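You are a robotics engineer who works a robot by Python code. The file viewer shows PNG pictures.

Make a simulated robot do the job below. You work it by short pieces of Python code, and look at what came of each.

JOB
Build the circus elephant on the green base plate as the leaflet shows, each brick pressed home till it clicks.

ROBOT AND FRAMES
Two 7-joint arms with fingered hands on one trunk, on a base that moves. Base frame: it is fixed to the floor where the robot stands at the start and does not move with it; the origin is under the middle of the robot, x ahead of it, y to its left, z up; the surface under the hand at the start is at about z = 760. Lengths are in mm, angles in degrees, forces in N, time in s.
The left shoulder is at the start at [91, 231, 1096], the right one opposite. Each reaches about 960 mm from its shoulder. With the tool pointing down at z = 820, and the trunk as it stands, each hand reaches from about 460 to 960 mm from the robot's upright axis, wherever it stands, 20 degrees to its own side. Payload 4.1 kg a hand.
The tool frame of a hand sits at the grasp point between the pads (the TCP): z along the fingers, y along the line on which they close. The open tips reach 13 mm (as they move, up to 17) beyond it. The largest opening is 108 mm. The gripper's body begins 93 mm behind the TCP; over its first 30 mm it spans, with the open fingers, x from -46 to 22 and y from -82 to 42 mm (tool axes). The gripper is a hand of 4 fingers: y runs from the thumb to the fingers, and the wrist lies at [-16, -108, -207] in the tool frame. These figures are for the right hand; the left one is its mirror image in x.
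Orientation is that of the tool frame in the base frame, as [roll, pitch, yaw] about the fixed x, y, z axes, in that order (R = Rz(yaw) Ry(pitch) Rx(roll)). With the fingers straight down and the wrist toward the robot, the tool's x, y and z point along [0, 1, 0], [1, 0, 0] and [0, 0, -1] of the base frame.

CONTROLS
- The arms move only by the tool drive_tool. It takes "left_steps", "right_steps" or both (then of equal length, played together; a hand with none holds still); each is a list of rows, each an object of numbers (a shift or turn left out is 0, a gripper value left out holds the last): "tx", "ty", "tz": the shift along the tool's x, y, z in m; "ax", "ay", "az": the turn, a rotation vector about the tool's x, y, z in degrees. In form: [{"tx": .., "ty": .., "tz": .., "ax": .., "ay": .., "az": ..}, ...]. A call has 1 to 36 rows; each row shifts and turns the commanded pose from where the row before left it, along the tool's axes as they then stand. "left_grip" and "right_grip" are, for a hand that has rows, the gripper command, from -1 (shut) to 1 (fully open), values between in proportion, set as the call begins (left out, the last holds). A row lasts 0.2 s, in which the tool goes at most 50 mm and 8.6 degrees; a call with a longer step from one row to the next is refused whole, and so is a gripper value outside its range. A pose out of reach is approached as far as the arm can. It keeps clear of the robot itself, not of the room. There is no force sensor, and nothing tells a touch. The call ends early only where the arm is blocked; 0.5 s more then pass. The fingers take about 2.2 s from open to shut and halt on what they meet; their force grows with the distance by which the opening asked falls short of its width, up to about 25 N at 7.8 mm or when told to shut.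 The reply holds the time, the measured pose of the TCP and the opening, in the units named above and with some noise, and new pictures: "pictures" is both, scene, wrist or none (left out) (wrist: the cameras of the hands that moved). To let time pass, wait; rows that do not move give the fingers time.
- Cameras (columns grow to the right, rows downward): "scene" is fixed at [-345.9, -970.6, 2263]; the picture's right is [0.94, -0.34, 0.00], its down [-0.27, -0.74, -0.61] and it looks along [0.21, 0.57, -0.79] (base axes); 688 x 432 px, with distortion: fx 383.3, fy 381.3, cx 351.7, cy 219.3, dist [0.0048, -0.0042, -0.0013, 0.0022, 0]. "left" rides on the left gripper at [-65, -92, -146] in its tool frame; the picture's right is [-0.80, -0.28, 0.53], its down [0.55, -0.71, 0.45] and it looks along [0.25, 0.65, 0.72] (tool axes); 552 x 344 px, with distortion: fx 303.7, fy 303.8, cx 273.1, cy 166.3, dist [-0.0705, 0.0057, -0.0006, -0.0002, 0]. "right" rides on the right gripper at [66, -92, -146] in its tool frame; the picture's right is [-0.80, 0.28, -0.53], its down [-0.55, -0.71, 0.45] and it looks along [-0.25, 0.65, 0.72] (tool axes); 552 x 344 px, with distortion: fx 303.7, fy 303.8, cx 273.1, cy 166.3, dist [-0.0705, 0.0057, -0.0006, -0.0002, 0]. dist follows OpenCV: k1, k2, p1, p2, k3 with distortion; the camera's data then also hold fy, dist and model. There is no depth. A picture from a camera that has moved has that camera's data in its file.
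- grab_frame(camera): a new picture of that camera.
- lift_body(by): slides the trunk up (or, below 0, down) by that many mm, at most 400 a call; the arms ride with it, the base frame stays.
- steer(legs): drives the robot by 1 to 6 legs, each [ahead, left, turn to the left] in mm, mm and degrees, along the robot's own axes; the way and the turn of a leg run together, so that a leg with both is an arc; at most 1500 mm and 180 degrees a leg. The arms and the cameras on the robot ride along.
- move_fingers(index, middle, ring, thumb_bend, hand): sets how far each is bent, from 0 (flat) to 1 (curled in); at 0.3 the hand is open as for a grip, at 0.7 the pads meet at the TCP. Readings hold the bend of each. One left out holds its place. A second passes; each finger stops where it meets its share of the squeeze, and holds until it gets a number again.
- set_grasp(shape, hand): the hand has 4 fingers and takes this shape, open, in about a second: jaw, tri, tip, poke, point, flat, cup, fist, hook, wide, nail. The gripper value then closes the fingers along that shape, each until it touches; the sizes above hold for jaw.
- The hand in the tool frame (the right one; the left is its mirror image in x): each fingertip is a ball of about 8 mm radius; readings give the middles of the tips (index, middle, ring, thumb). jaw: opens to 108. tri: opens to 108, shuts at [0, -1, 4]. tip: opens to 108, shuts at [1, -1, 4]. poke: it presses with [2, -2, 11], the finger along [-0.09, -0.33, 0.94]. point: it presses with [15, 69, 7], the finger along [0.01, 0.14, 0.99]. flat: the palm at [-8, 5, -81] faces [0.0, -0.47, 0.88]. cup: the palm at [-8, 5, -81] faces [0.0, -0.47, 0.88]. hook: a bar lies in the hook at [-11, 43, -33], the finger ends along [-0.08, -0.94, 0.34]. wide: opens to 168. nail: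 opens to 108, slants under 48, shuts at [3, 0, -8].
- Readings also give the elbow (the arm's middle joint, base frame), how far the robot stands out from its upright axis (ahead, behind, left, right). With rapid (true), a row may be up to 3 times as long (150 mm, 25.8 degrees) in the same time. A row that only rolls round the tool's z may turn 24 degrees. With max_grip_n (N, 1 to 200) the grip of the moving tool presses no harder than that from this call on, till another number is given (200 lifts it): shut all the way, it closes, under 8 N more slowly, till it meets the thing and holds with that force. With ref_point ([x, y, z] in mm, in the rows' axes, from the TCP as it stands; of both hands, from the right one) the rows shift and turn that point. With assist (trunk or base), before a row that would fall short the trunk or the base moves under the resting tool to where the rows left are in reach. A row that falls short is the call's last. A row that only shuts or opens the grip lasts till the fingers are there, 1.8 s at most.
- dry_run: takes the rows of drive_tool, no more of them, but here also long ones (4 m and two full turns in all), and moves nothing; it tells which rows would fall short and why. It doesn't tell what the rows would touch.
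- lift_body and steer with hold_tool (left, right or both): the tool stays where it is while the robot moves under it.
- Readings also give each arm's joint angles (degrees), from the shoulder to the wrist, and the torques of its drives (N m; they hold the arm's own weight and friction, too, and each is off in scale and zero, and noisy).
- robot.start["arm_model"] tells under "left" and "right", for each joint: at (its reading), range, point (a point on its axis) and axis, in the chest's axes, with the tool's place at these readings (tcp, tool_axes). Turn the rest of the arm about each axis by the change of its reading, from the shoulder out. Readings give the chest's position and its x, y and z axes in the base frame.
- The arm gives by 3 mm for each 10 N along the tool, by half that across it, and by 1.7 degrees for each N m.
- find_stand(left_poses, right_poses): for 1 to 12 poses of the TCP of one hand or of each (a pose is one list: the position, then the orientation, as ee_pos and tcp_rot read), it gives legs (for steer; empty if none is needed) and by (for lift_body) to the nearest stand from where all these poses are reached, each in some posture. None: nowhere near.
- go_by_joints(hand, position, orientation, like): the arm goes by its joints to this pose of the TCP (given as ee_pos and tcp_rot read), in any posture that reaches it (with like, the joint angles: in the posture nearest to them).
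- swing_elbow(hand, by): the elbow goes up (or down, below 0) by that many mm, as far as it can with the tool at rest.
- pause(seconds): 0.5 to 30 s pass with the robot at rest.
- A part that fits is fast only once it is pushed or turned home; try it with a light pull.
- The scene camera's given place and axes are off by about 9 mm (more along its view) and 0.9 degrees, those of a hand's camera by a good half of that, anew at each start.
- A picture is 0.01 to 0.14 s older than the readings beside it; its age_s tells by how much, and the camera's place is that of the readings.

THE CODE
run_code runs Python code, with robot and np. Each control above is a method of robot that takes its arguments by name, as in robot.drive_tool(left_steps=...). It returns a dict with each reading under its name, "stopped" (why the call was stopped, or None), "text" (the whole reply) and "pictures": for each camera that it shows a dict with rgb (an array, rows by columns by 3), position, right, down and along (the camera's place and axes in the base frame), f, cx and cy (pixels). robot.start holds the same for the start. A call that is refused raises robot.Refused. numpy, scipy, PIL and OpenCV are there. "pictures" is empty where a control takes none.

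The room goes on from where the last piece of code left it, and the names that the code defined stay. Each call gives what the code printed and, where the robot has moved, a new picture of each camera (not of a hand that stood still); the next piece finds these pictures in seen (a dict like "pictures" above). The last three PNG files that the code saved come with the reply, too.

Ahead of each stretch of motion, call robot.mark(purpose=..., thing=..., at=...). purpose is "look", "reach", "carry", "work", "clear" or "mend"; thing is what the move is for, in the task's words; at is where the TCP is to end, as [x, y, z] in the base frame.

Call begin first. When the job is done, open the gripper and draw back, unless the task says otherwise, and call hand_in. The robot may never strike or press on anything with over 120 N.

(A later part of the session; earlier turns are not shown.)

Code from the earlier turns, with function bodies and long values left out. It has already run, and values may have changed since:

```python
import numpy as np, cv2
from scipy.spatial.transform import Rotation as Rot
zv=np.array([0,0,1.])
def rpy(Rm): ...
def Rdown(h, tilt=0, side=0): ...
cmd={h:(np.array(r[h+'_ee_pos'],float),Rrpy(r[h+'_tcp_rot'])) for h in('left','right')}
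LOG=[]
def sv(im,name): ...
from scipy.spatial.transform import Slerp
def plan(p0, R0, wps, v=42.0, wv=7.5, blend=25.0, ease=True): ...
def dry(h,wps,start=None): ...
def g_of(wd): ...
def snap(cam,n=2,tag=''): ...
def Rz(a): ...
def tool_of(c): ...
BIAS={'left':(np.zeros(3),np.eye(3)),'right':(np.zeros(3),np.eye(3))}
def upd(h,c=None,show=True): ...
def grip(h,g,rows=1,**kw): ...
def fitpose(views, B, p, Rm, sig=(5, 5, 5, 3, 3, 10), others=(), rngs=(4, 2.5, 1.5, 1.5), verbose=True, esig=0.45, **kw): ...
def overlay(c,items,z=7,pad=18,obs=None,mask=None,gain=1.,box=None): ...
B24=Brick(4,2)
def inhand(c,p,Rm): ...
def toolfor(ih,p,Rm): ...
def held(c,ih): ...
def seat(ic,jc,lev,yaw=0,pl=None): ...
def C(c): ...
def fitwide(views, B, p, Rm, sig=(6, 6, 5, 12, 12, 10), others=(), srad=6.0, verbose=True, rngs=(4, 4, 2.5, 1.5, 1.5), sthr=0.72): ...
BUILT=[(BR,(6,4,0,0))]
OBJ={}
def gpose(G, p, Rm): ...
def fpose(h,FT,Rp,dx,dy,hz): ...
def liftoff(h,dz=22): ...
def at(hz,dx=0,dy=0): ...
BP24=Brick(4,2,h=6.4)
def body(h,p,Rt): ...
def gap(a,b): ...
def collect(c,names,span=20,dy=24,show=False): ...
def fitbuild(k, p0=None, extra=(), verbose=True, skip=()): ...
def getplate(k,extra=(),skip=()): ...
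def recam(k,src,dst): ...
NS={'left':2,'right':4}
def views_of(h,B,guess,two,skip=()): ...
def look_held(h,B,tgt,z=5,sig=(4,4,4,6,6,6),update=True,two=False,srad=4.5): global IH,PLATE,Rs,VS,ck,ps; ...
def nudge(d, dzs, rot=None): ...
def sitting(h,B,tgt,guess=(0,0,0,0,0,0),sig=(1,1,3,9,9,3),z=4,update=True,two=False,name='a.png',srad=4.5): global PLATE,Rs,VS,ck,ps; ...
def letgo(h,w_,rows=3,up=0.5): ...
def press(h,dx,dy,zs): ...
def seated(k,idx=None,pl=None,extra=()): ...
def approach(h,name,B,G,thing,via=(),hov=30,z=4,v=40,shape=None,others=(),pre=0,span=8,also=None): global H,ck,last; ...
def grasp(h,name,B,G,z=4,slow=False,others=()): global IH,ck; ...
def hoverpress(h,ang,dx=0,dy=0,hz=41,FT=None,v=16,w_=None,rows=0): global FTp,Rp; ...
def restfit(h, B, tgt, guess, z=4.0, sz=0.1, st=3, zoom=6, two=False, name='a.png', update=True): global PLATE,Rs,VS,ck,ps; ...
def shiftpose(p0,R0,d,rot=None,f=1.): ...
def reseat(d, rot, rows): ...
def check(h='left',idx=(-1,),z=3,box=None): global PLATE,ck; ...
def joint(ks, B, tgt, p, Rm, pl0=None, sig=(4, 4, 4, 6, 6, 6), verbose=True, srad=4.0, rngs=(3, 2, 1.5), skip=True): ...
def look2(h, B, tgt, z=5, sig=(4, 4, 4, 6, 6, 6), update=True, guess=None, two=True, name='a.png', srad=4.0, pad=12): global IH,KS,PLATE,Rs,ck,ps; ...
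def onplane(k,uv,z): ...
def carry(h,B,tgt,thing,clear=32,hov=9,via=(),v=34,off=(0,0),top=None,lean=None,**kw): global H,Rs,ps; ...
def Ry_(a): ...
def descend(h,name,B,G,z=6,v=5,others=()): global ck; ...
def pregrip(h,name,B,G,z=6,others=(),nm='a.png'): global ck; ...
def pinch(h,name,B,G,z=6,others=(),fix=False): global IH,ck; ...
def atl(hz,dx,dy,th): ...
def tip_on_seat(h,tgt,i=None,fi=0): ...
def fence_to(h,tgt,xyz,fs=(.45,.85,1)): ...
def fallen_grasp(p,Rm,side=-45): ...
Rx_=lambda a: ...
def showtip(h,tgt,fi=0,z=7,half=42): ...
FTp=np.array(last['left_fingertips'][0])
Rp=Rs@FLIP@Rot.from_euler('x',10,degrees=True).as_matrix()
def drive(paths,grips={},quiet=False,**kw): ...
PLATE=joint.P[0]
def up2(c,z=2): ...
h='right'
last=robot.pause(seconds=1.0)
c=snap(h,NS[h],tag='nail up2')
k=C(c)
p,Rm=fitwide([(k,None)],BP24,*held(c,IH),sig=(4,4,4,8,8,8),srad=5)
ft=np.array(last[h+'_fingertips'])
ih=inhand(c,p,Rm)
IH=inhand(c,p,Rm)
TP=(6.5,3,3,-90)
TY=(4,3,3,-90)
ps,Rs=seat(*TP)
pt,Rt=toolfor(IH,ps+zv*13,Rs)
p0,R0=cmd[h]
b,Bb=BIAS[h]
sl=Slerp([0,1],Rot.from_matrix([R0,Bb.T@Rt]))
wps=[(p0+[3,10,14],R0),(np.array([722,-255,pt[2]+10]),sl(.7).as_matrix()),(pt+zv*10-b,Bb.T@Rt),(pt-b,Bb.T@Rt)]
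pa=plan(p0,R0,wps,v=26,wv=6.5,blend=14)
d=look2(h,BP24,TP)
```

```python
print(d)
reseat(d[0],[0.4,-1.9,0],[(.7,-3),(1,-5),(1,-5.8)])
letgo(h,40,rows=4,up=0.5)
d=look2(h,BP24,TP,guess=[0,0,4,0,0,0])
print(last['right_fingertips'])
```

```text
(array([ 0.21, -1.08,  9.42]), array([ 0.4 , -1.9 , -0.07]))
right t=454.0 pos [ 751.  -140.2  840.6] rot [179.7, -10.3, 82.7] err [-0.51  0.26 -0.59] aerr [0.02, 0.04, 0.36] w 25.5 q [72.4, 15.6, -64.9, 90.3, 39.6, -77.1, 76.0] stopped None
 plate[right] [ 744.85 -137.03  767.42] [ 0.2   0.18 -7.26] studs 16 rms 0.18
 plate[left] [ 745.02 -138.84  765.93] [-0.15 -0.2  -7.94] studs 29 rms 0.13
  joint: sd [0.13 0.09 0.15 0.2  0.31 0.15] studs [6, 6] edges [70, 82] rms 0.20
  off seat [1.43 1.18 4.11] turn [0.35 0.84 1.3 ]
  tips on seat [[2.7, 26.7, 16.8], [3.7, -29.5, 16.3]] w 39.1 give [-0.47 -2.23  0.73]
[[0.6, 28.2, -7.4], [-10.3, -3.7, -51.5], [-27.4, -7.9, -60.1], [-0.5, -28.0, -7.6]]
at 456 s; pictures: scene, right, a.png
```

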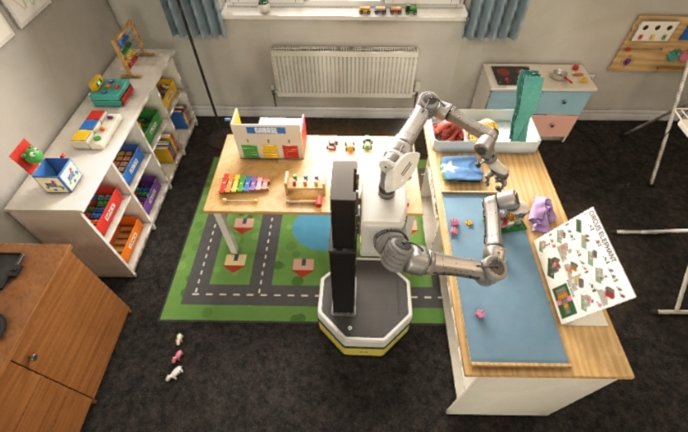

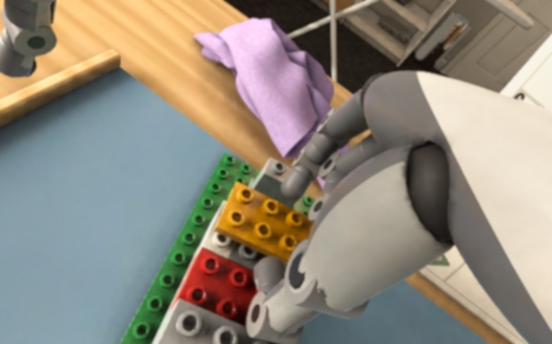

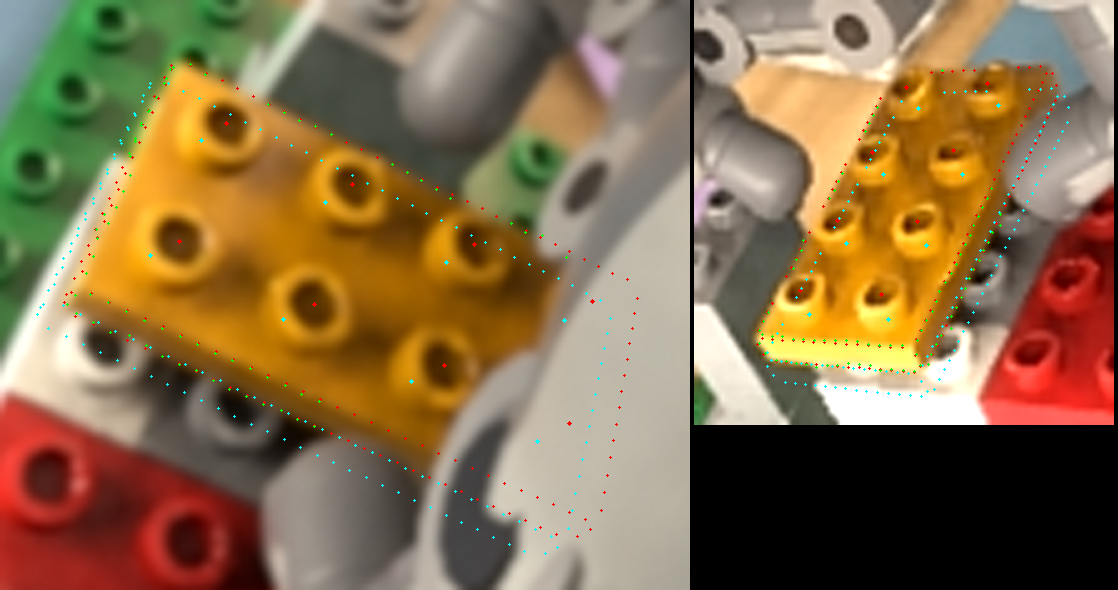

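```python
OBJ['yp']=joint.W[0] if joint.ks[0]['name']=='right' else joint.W[1]
print(OBJ['yp'][0],rpy(OBJ['yp'][1]),PLATE[0])
GY=dict(ang=180,pt=(0,0,3.0),at=(-1.0,-0.5,3.6),open=76,close=56,force=9)
pg,Rg=gpose(GY,OBJ['yp'][0],Rz(rpy(OBJ['yp'][1])[2]));print(pg,rpy(Rg))
robot.mark(purpose='reach',thing='yellow 2x4 plate',at=pg.tolist())
p0,R0=cmd[h];b,Bb=BIAS[h]
pa=[(p0+zv*4,R0),(p0+zv*11,R0)]
pa+=plan(*pa[-1],[(p0+zv*19,Slerp([0,1],Rot.from_matrix([R0,Bb.T@Rg]))(.1).as_matrix()),(pg+zv*24-b,Bb.T@Rg)],v=10,wv=8,blend=4)
drive({h:pa})
last=robot.set_grasp(shape='tip',hand=h)
d=look2(h,BP24,TP,guess=[1.4,1.2,4,0,0,1.3])
print(last['right_fingertips'],last['right_elbow'])
```

```text
[ 753.94 -139.88  835.48] [  0.19   1.06 -95.98] [ 744.84 -137.02  767.4 ]
[ 752.99 -139.28  842.08] [180.     0.   174.02]
right t=459.2 pos [ 752.9 -139.   865.4] rot [179.7, -0.1, 173.9] err [-0.36  0.69 -1.85] aerr [0.26, 0.11, 0.2] w 39.6 q [83.6, 11.1, -54.9, 58.5, 99.3, -75.1, -45.8] stopped None
 plate[right] [ 745.27 -137.45  767.43] [-0.24  0.29 -7.31] studs 22 rms 0.21
 plate[left] [ 744.65 -139.    765.69] [-0.05 -0.17 -8.01] studs 28 rms 0.11
  joint: sd [0.06 0.06 0.07 0.15 0.24 0.11] studs [8, 8] edges [109, 112] rms 0.12
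  off seat [1.51 1.04 4.19] turn [-0.34  0.13  0.84]
  tips on seat [[-60.4, -0.9, 32.8], [60.1, 9.3, 32.0]] w 105.4 give [1.23 1.28 0.15]
[[0.2, 60.3, 2.6], [-10.3, -3.7, -51.5], [-27.4, -7.9, -60.1], [-7.6, -60.4, 2.5]] [442.5, -378.7, 1042.1]
at 460 s; pictures: scene, right, a.png
```

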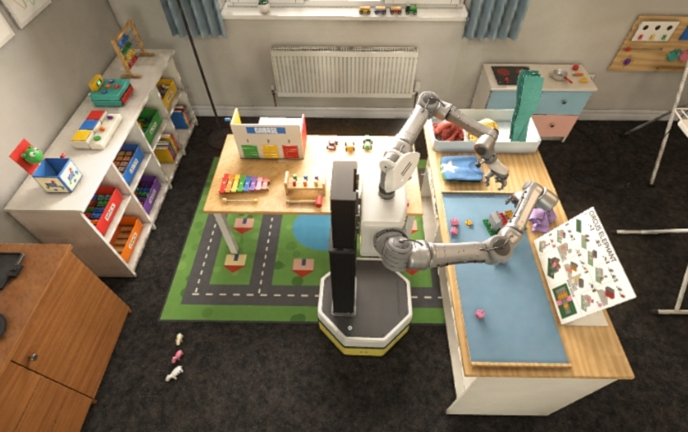

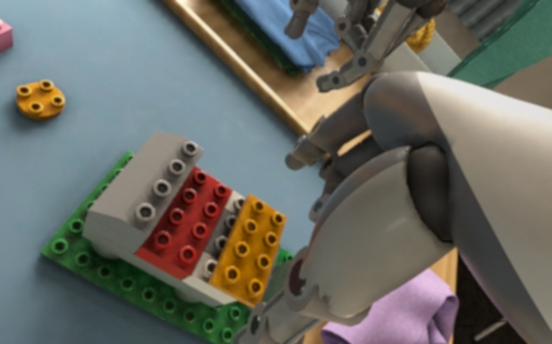

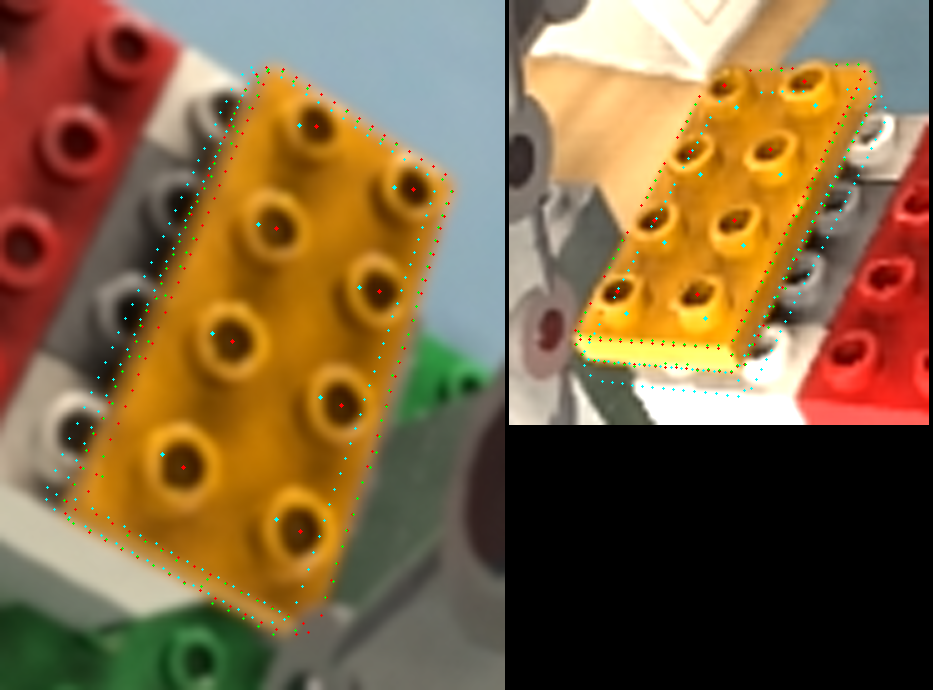

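```python
OBJ['yp']=(joint.W[0][0],Rz(rpy(joint.W[0][1])[2]))
GY=dict(ang=180,pt=(0,0,3.0),at=(-1.6,-0.3,3.5),open=77,close=56,force=9)
pg,Rg=gpose(GY,*OBJ['yp']);b,Bb=BIAS[h]
pa=[(pg+zv*z-b,Bb.T@Rg) for z in(19,14,9,5,2,0)]
drive({h:pa},{h:g_of(77)})
d=look2(h,BP24,TP,guess=[1.5,1.,4.2,0,0,.8],pad=30,z=4)
print(last['right_fingertips'])
```

```text
right t=461.8 pos [ 752.  -141.6  840.3] rot [179.9, 0.4, 173.6] err [ 0.08 -0.57 -2.71] aerr [0.2, -0.23, 0.21] w 77.6 q [81.4, 11.0, -55.7, 59.5, 97.7, -73.5, -46.2] stopped None
 plate[right] [ 745.4  -137.06  766.46] [-0.34  0.28 -7.3 ] studs 21 rms 0.19
 plate[left] [ 744.62 -138.9   765.86] [-0.12 -0.19 -8.02] studs 29 rms 0.12
  joint: sd [0.06 0.05 0.07 0.15 0.26 0.1 ] studs [8, 7] edges [88, 95] rms 0.12
  off seat [1.52 1.11 4.25] turn [-0.3   0.    0.61]
  tips on seat [[-44.5, -1.4, 7.1], [47.2, 5.0, 7.2]] w 77.6 give [ 0.12 -0.23 -0.75]
[[0.1, 46.4, 4.0], [-10.5, -3.5, -49.9], [-27.5, -8.2, -59.6], [-4.6, -45.4, 3.2]]
at 462 s; pictures: scene, right, a.png
```

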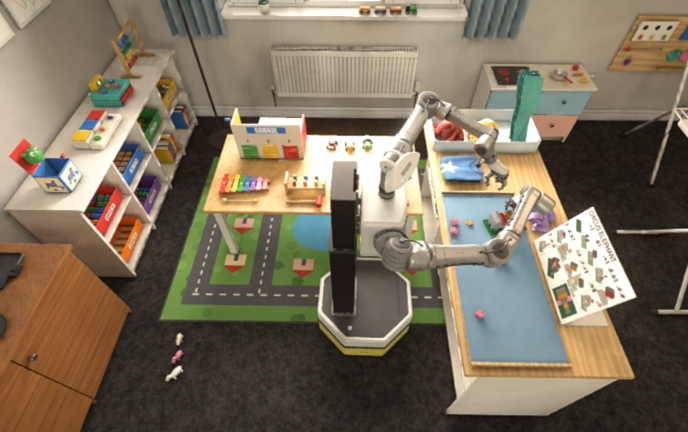

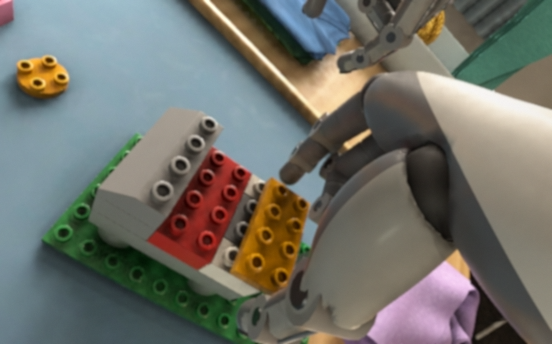

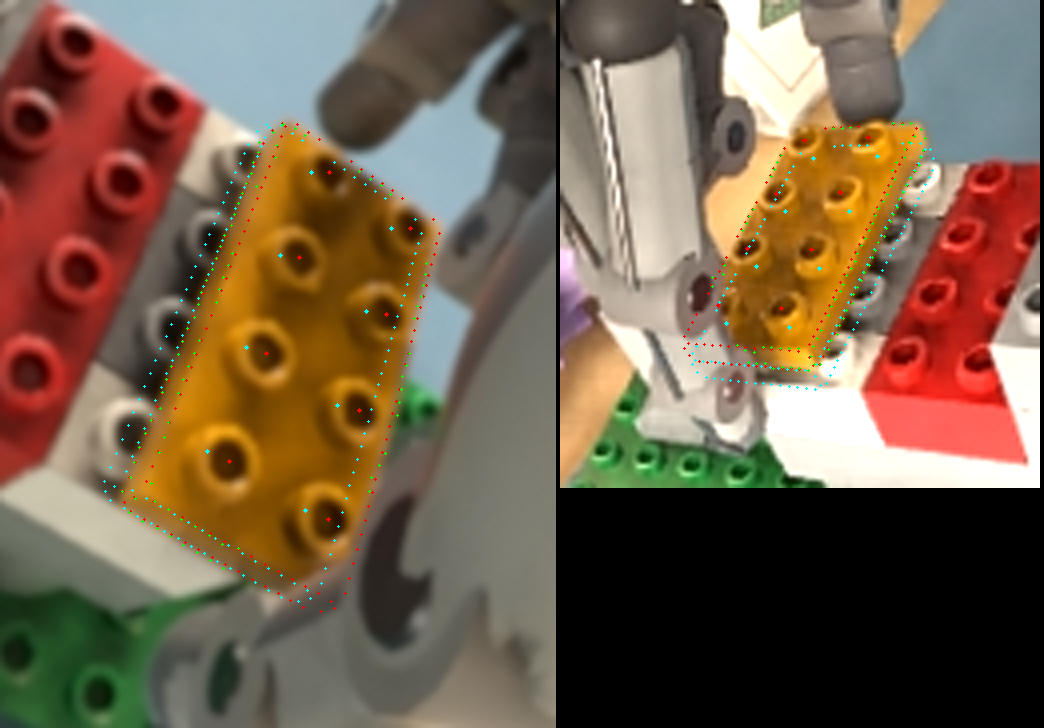

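```python
r=grip(h,g_of(56),max_grip_n=9)
d=look2(h,BP24,TP,guess=[1.5,1.,4.2,0,0,.8],pad=20,z=4)
IH=inhand(look2.c,*joint.W[0]);print(IH[0],rpy(IH[1]))
```

```text
grip right 463.1 w 61.0 [[0.0, 36.2, 4.7], [-10.1, -3.8, -54.9], [-26.9, -7.8, -63.5], [-4.4, -37.7, 2.7]] None
 plate[right] [ 745.43 -137.47  766.86] [-0.28  0.21 -7.38] studs 21 rms 0.21
 plate[left] [ 744.59 -138.97  765.81] [-0.13 -0.19 -8.01] studs 29 rms 0.11
  joint: sd [0.07 0.06 0.07 0.18 0.29 0.12] studs [6, 6] edges [81, 82] rms 0.14
  off seat [0.8  0.57 4.31] turn [-0.21 -0.14  1.3 ]
  tips on seat [[-35.0, -1.2, 5.9], [38.8, 4.7, 7.5]] w 61.0 give [-0.01  0.18 -0.01]
[-1.03  0.4   6.05] [179.22   0.49 -90.15]
at 463 s; pictures: scene, right, a.png
```

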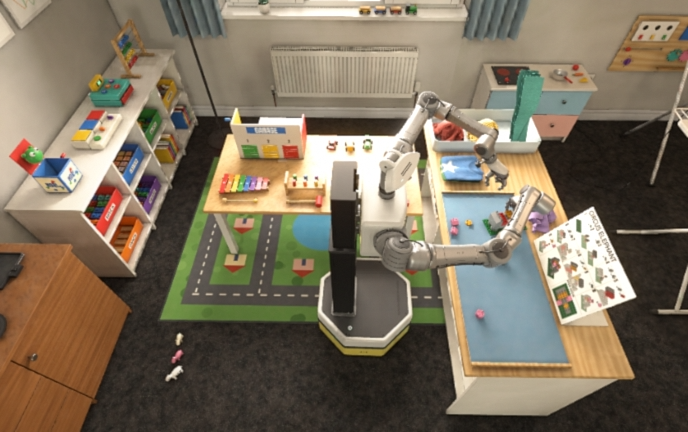

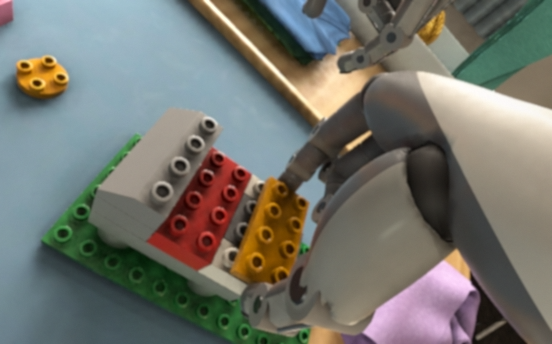

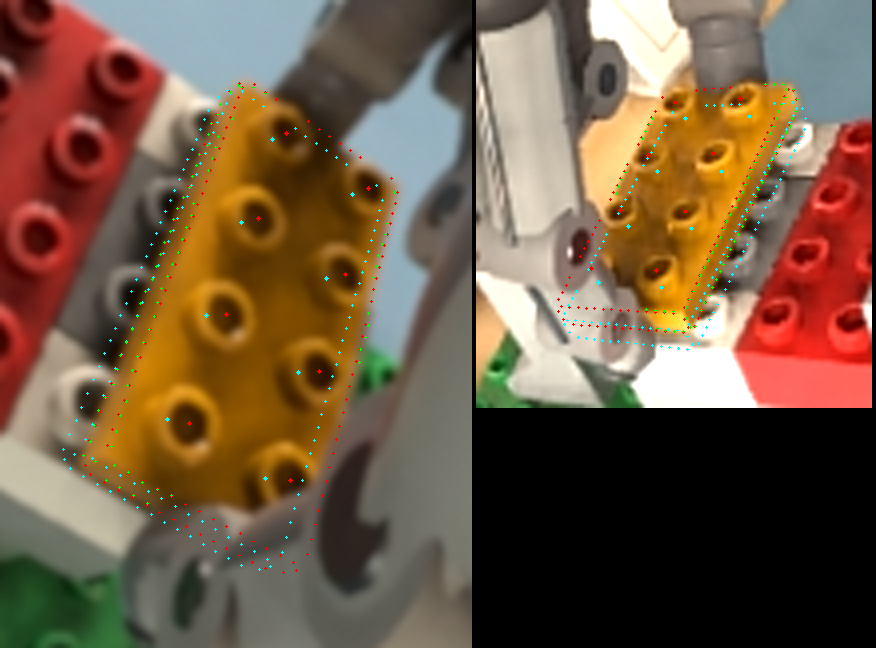

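```python
p0,R0=cmd[h];ps,Rs=seat(*TY)
robot.mark(purpose='carry',thing='yellow 2x4 plate',at=toolfor(IH,ps,Rs)[0].tolist())
pa=[(p0+zv*3,R0),(p0+zv*6,R0),at(10.5,0,30),at(10.5,0,18),at(10,0,9),at(9,0,4.5),at(8.5,0,3)]
drive({h:pa})
d=look2(h,BP24,TY,pad=20,z=5)
```

```text
right t=465.0 pos [ 715.7 -135.8  845.7] rot [-179.9, 0.5, 172.0] err [ 0.98 -0.41 -1.62] aerr [-0.11, -0.07, -0.08] w 61.5 q [78.8, 17.0, -58.4, 75.5, 95.4, -69.9, -34.9] stopped None
 plate[right] [ 744.8  -137.41  765.6 ] [-0.38  0.43 -7.22] studs 16 rms 0.25
 plate[left] [ 744.66 -138.94  765.84] [-0.14 -0.18 -8.02] studs 30 rms 0.12
  joint: sd [0.07 0.06 0.08 0.21 0.31 0.12] studs [7, 4] edges [85, 56] rms 0.17
  off seat [0.17 3.48 8.56] turn [ 0.19 -0.24 -0.35]
  in hand [-1.11  0.53  6.27] [179.26   0.52 -90.29]
  tips on seat [[-35.5, 2.7, 10.3], [38.4, 6.3, 12.0]] w 61.5 give [ 0.02 -0.25 -0.79]
at 465 s; pictures: scene, right, a.png
```

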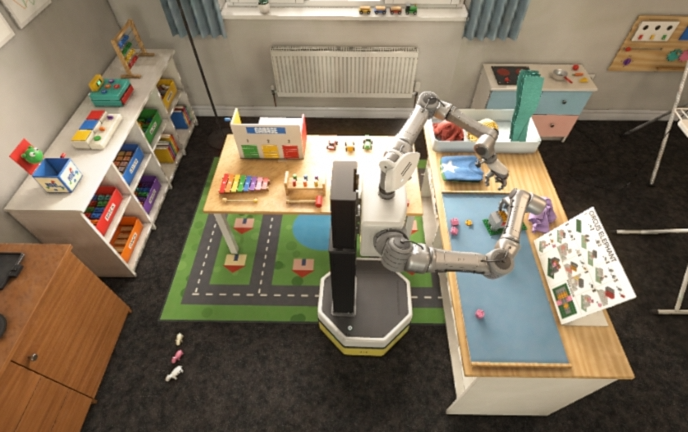

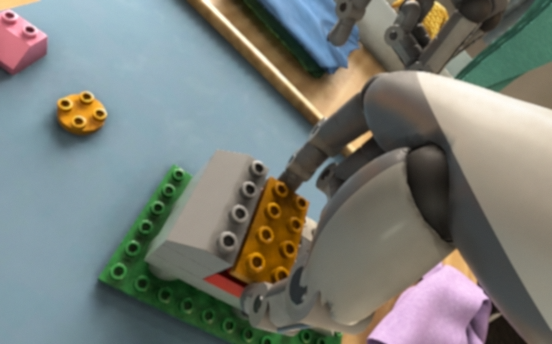

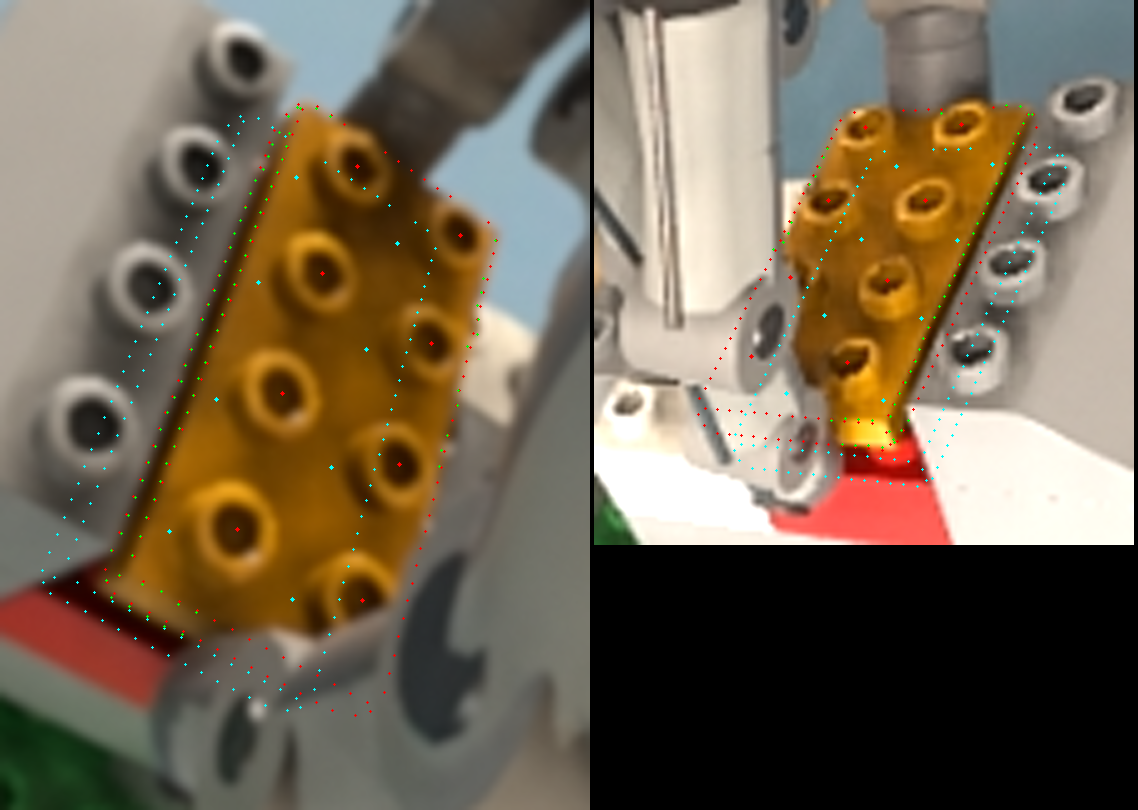

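```python
reseat(d[0],d[1],[(.6,-1.5),(1,-2.6),(1,-3.2)])
d=look2(h,BP24,TY,pad=20,z=5)
```

```text
right t=465.9 pos [ 711.  -134.9  842.3] rot [-179.9, 0.5, 172.5] err [-0.32 -0.08 -1.84] aerr [-0.38, -0.22, 0.07] w 61.5 q [78.4, 17.3, -58.5, 76.4, 95.4, -69.9, -35.0] stopped None
 plate[right] [ 745.8  -137.04  766.81] [-0.45  0.44 -7.22] studs 16 rms 0.19
 plate[left] [ 744.62 -138.97  765.94] [-0.19 -0.19 -8.01] studs 30 rms 0.11
  joint: sd [0.07 0.06 0.07 0.17 0.31 0.1 ] studs [7, 5] edges [26, 18] rms 0.13
  off seat [ 0.39 -0.39  6.41] turn [-0.24 -0.04  0.06]
  in hand [-1.16  0.58  6.33] [178.84   0.44 -90.21]
  tips on seat [[-35.2, -1.5, 8.3], [38.7, 2.7, 9.8]] w 61.5 give [0.46 0.02 2.42]
at 466 s; pictures: scene, right, a.png
```

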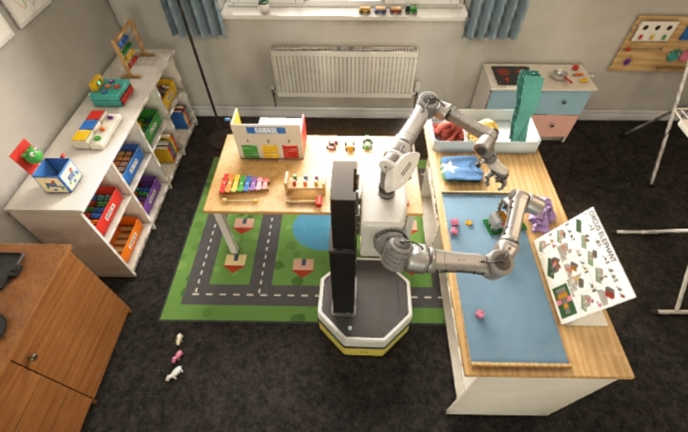

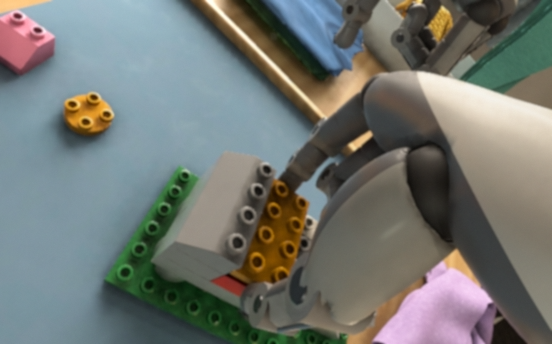

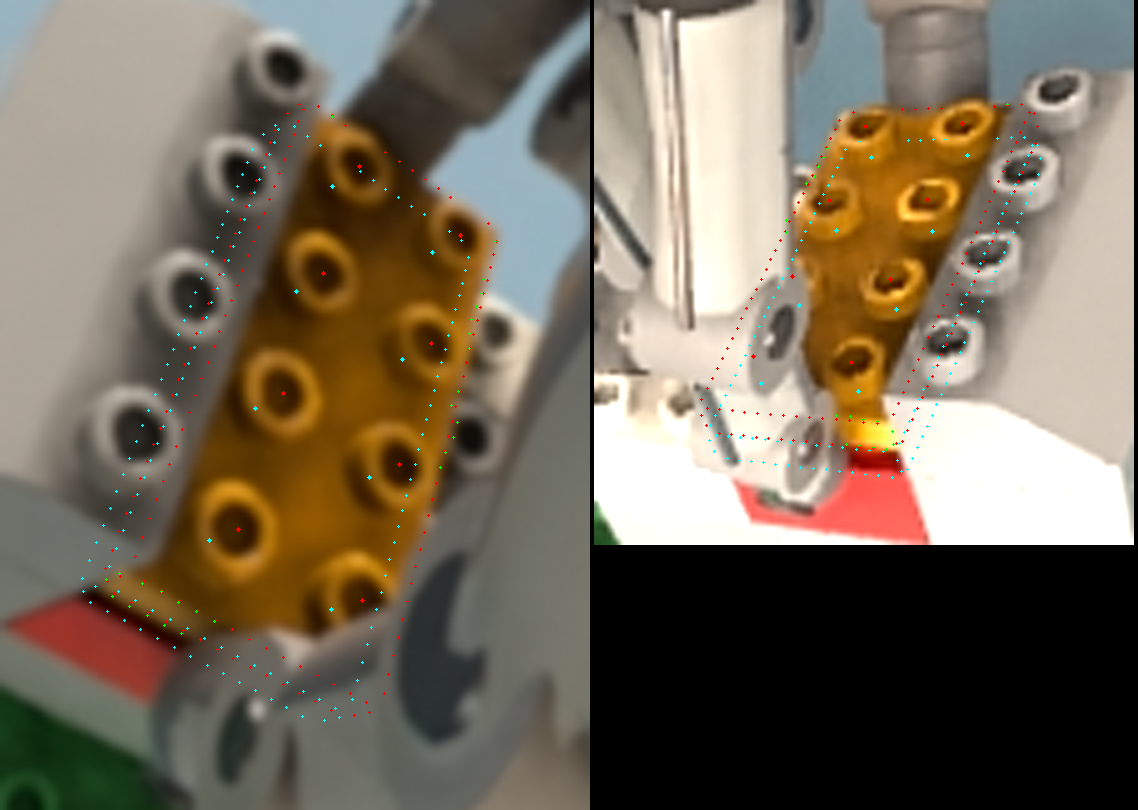

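```python
reseat(d[0],None,[(1,-1.5),(1,-3),(1,-4.5)])
d=look2(h,BP24,TY,pad=20,z=5,update=False)
```

```text
right t=466.8 pos [ 712.  -133.8  839.5] rot [-180.0, 0.5, 172.5] err [ 0.24  0.68 -0.13] aerr [-0.28, -0.24, 0.07] w 61.4 q [78.1, 17.0, -58.6, 75.9, 95.3, -69.7, -35.3] stopped None
 plate[right] [ 744.62 -136.2   766.05] [-0.43  0.38 -7.25] studs 18 rms 0.20
 plate[left] [ 744.48 -138.66  766.  ] [-0.13 -0.18 -8.  ] studs 28 rms 0.10
  joint: sd [0.06 0.05 0.07 0.21 0.31 0.12] studs [6, 5] edges [27, 19] rms 0.13
  off seat [0.03 0.01 3.56] turn [-0.05  0.3   0.07]
  in hand [-0.77  0.46  5.69] [179.1    0.15 -90.26]
  tips on seat [[-35.7, -0.7, 4.8], [38.2, 3.5, 6.3]] w 61.4 give [-0.88  0.93  0.05]
at 467 s; pictures: scene, right, a.png
```

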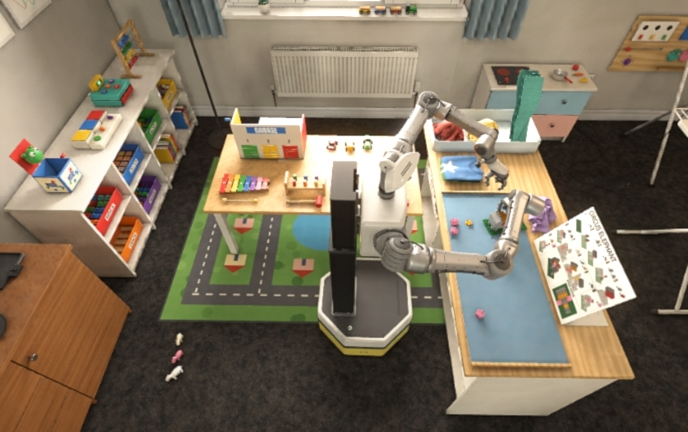

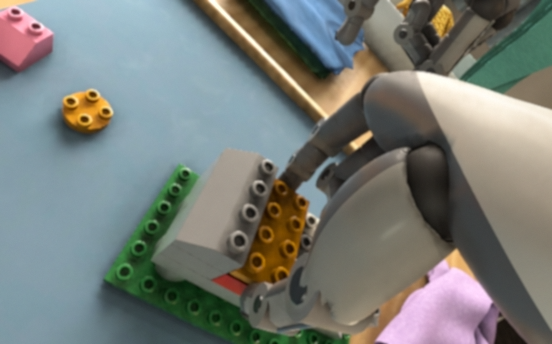

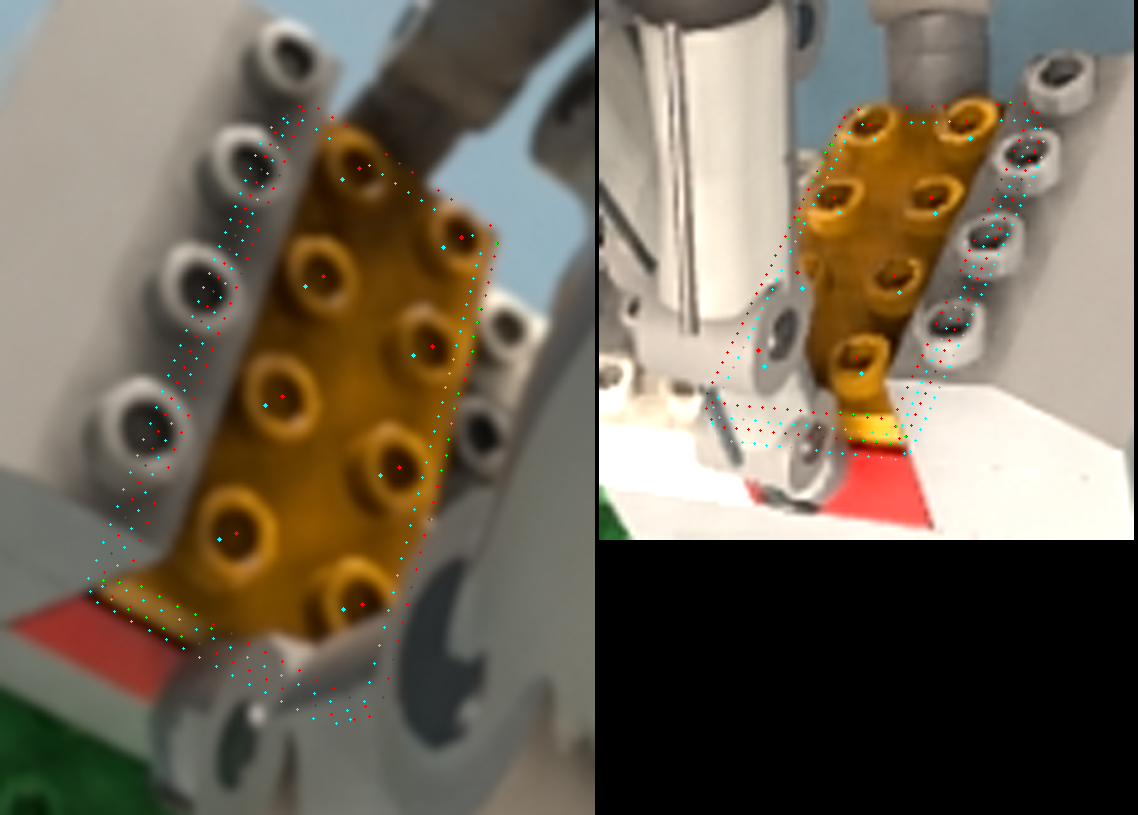

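```python
import linecache,re
ks_=[k_ for k_ in linecache.cache if k_.startswith('code')]
print(len(ks_))
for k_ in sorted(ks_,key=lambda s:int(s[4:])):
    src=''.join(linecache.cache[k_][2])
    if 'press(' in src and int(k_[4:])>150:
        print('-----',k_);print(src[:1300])
```

```text
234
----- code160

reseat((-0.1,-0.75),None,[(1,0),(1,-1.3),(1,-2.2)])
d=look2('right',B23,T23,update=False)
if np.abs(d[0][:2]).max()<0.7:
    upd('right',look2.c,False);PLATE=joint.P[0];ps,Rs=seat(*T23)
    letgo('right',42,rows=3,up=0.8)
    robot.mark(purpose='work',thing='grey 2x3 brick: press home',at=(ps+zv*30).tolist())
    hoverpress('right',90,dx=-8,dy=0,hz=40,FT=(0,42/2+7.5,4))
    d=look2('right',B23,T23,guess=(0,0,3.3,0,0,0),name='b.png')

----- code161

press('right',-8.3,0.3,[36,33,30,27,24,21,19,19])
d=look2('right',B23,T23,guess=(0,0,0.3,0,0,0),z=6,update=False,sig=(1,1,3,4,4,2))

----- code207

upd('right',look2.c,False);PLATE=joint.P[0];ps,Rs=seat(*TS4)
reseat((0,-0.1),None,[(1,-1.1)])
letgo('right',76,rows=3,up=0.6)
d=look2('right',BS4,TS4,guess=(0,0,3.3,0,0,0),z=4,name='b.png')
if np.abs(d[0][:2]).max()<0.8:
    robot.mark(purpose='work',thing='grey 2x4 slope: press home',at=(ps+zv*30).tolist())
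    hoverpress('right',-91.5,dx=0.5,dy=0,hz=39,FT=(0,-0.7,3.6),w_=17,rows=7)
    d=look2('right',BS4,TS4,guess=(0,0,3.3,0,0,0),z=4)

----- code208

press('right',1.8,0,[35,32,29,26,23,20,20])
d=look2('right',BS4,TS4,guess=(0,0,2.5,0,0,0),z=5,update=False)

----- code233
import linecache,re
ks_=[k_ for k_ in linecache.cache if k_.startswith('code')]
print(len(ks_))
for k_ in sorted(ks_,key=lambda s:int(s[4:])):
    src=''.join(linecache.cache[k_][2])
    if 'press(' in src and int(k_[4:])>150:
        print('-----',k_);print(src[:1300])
at 467 s; pictures: none, as the robot has not moved
```

```python
upd('right',look2.c,False);PLATE=joint.P[0];ps,Rs=seat(*TY)
letgo('right',74,rows=3,up=0.3)
robot.mark(purpose='work',thing='yellow 2x4 plate: press home',at=(ps+zv*18.5).tolist())
hoverpress('right',180,dx=0,dy=0,hz=25,FT=(-0.3,-0.7,3.6),w_=17,rows=7,v=9)
d=look2('right',BP24,TY,guess=(0,0,3.4,0,0,0),z=5,pad=20)
print(last['right_fingertips'])
```

```text
right t=470.7 pos [ 712.7 -132.7  858. ] rot [-179.8, -0.3, 172.6] err [ 0.14  0.51 -0.99] aerr [-0.03, -0.32, -0.03] w 21.8 q [79.8, 16.8, -57.5, 75.1, 96.4, -71.5, -34.7] stopped None
 plate[right] [ 744.66 -135.76  765.75] [-0.43  0.32 -7.16] studs 17 rms 0.22
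 plate[left] [ 744.61 -138.82  765.89] [-0.19 -0.18 -8.04] studs 32 rms 0.11
  joint: sd [0.08 0.07 0.08 0.27 0.38 0.17] studs [4, 3] edges [43, 41] rms 0.12
  off seat [-0.05 -0.08  3.61] turn [-0.23  0.71  0.13]
  tips on seat [[-20.9, 0.6, 22.6], [20.0, 2.0, 24.6]] w 21.8 give [ 0.47  0.81 -1.02]
[[-0.4, 19.7, 5.3], [-10.4, -4.7, -50.9], [-26.6, -7.7, -60.0], [-1.9, -21.2, 3.2]]
at 471 s; pictures: scene, right, a.png
```

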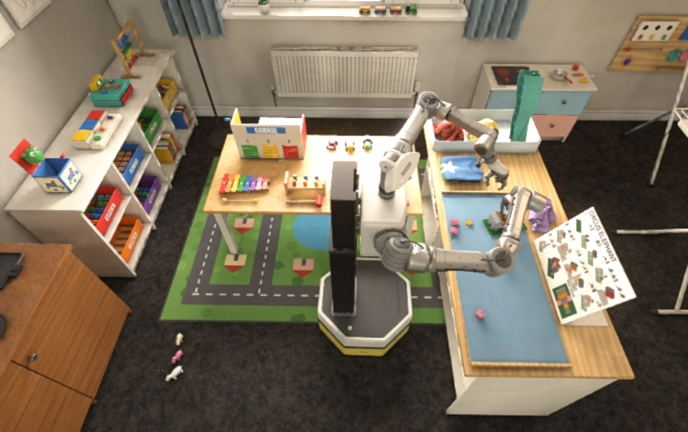

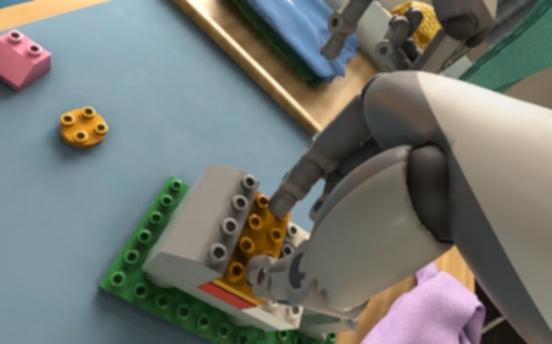

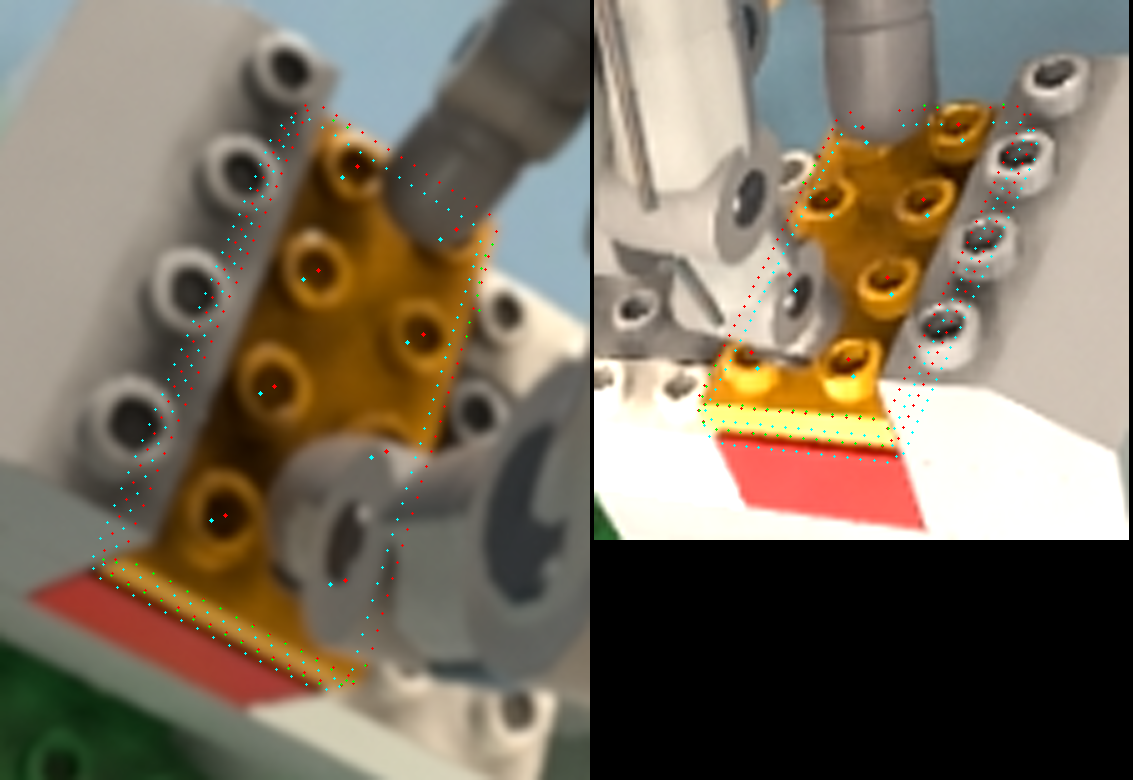

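```python
drive({h:[fpose(h,FTp,Rp,0.3,-1.0,z) for z in(24,23,21.5,19,16,13,9,5,1,-2.5,-2.5)]},{h:g_of(13.5)})
d=look2('right',BP24,TY,guess=(0,0,0.5,0,0,0),z=5,pad=20,update=False,sig=(1,1,3,4,4,2))
print(last['right_fingertips'])
```

```text
right t=473.2 pos [ 710.8 -131.7  850.8] rot [-179.9, -0.4, 172.7] err [-0.08  2.28 18.54] aerr [0.24, -0.41, 0.01] w 11.7 q [79.4, 16.5, -58.3, 74.2, 96.9, -70.8, -35.8] stopped None
 plate[right] [ 745.  -137.2  766.2] [-0.46  0.35 -7.29] studs 17 rms 0.22
 plate[left] [ 743.87 -139.    767.24] [-0.29 -0.11 -8.04] studs 31 rms 0.14
  joint: sd [0.11 0.16 0.16 0.54 0.62 0.3 ] studs [1, 1] edges [41, 39] rms 0.15
  off seat [ 0.22 -0.19  0.09] turn [-1.28  0.23 -0.04]
  tips on seat [[-12.9, -2.9, 15.6], [14.1, -1.9, 16.9]] w 11.7 give [-0.4  -0.66 19.22]
[[0.6, 12.1, 4.4], [-8.7, -3.5, -50.8], [-26.6, -6.6, -60.6], [-0.4, -14.9, 2.9]]
at 473 s; pictures: scene, right, a.png
```

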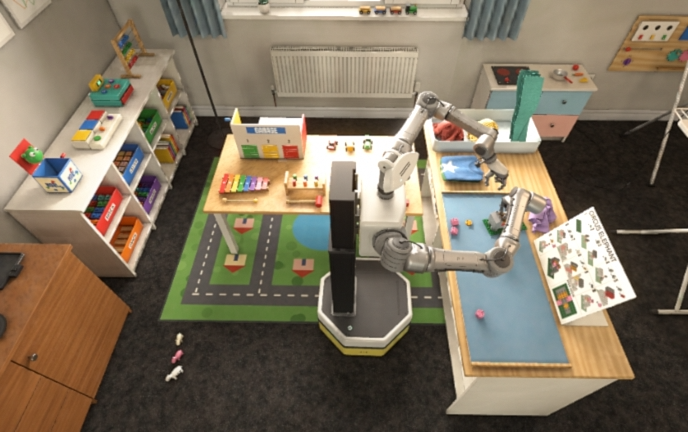

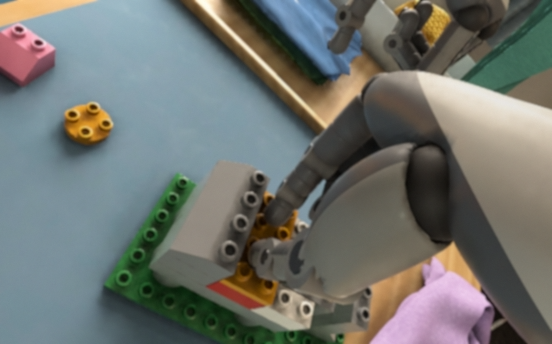

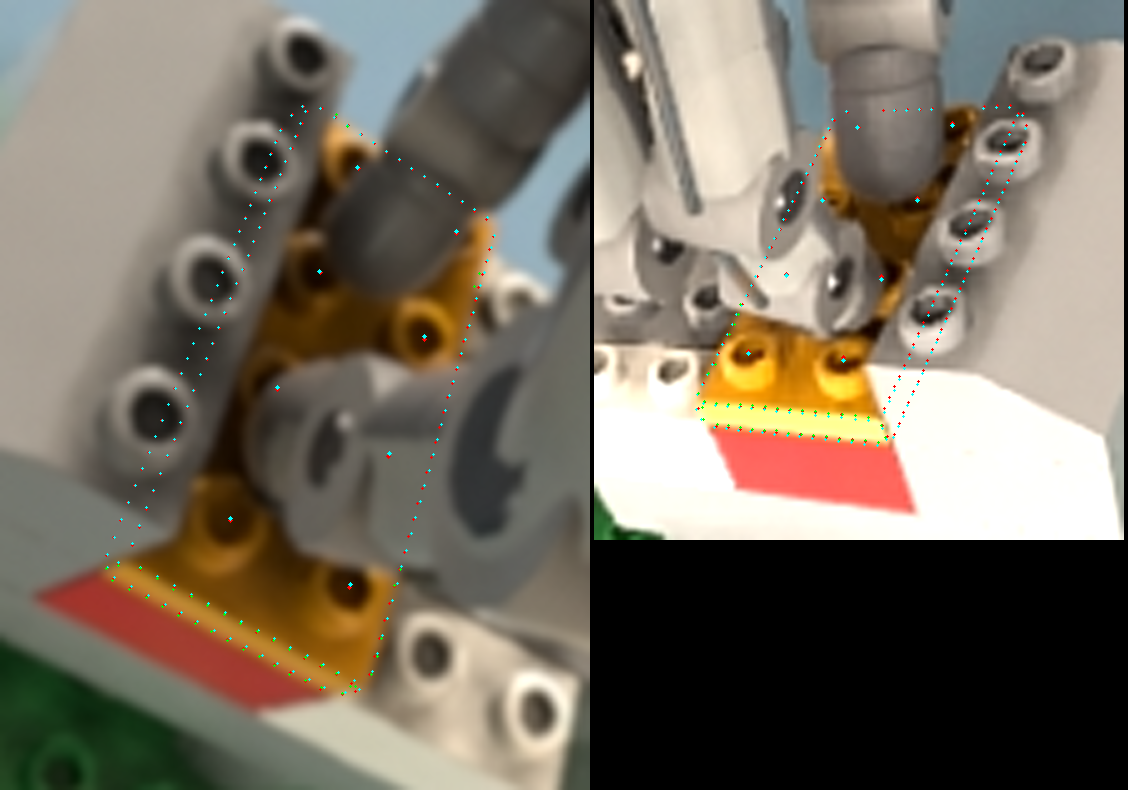

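```python
BUILT.append((BP24,TY))
GH=dict(ang=0,pt=(0,0,12.5),at=(-1.6,-0.3,3.5),open=77,close=54,force=10)
pg,Rg=gpose(GH,*OBJ['g24a']);TH=(8,3,3,0);p2,R2=gpose(GH,*seat(*TH))
dry('right',[(cmd[h][0]+zv*50,cmd[h][1]),(pg+zv*70,Rg),(pg,Rg),(pg+zv*80,Rg),(p2+zv*30,R2),(p2,R2)])
robot.mark(purpose='clear',thing='yellow 2x4 plate',at=fpose(h,FTp,Rp,0,-1,42)[0].tolist())
drive({h:[fpose(h,FTp,Rp,0.3,-1.5,z) for z in(3,9,14,19,28,42)]},quiet=True)
p0,R0=cmd[h]
e=approach('right','g24a',B24,GH,'grey 2x4 brick (head)',via=[(p0+np.array([-22,-45,4]),Rdown(50)),(pg+zv*62+np.array([12,18,0]),Rdown(-38))],hov=34,span=8,z=4)
check('left');import shutil;shutil.copy('a.png','b.png')
sv(overlay(C(LOG[-2]),[(B24,*OBJ['g24a'])],z=4,pad=25),'a.png')
```

```text
12 every row is in reach
right t=479.7 pos [ 602.6 -306.9  815.7] rot [-179.6, 0.5, 40.3] err [-0.05  0.57 -1.22] aerr [-0.06, 0.15, 0.4] w 77.0 q [73.7, 34.8, -77.3, 119.4, 47.5, -109.7, 123.0] stopped None
 coarse 0.6 601.872089614358 -307.12488151411026 -50.06304256012394
 fit p [ 601.77 -306.47  766.78] rpy [ -0.    -0.02 -49.6 ] sd [0.05 0.17 0.27 0.15 0.16 0.12] edges 126 med 0.18 studs 8 rms 0.09
  moved from guess [-0.61 -1.34  0.98] 0.5
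 plate[left] [ 744.85 -138.38  766.99] [-0.1  -0.13 -8.14] studs 42 rms 0.10
   brick (4, 3, 3, -90) dz 0.16 +- 0.07 tilt [-0.83  0.52] studs 4 edges 55
  plate from start [18.65 -9.18  1.19] 20.8
at 480 s; pictures: scene, right, b.png, a.png
```

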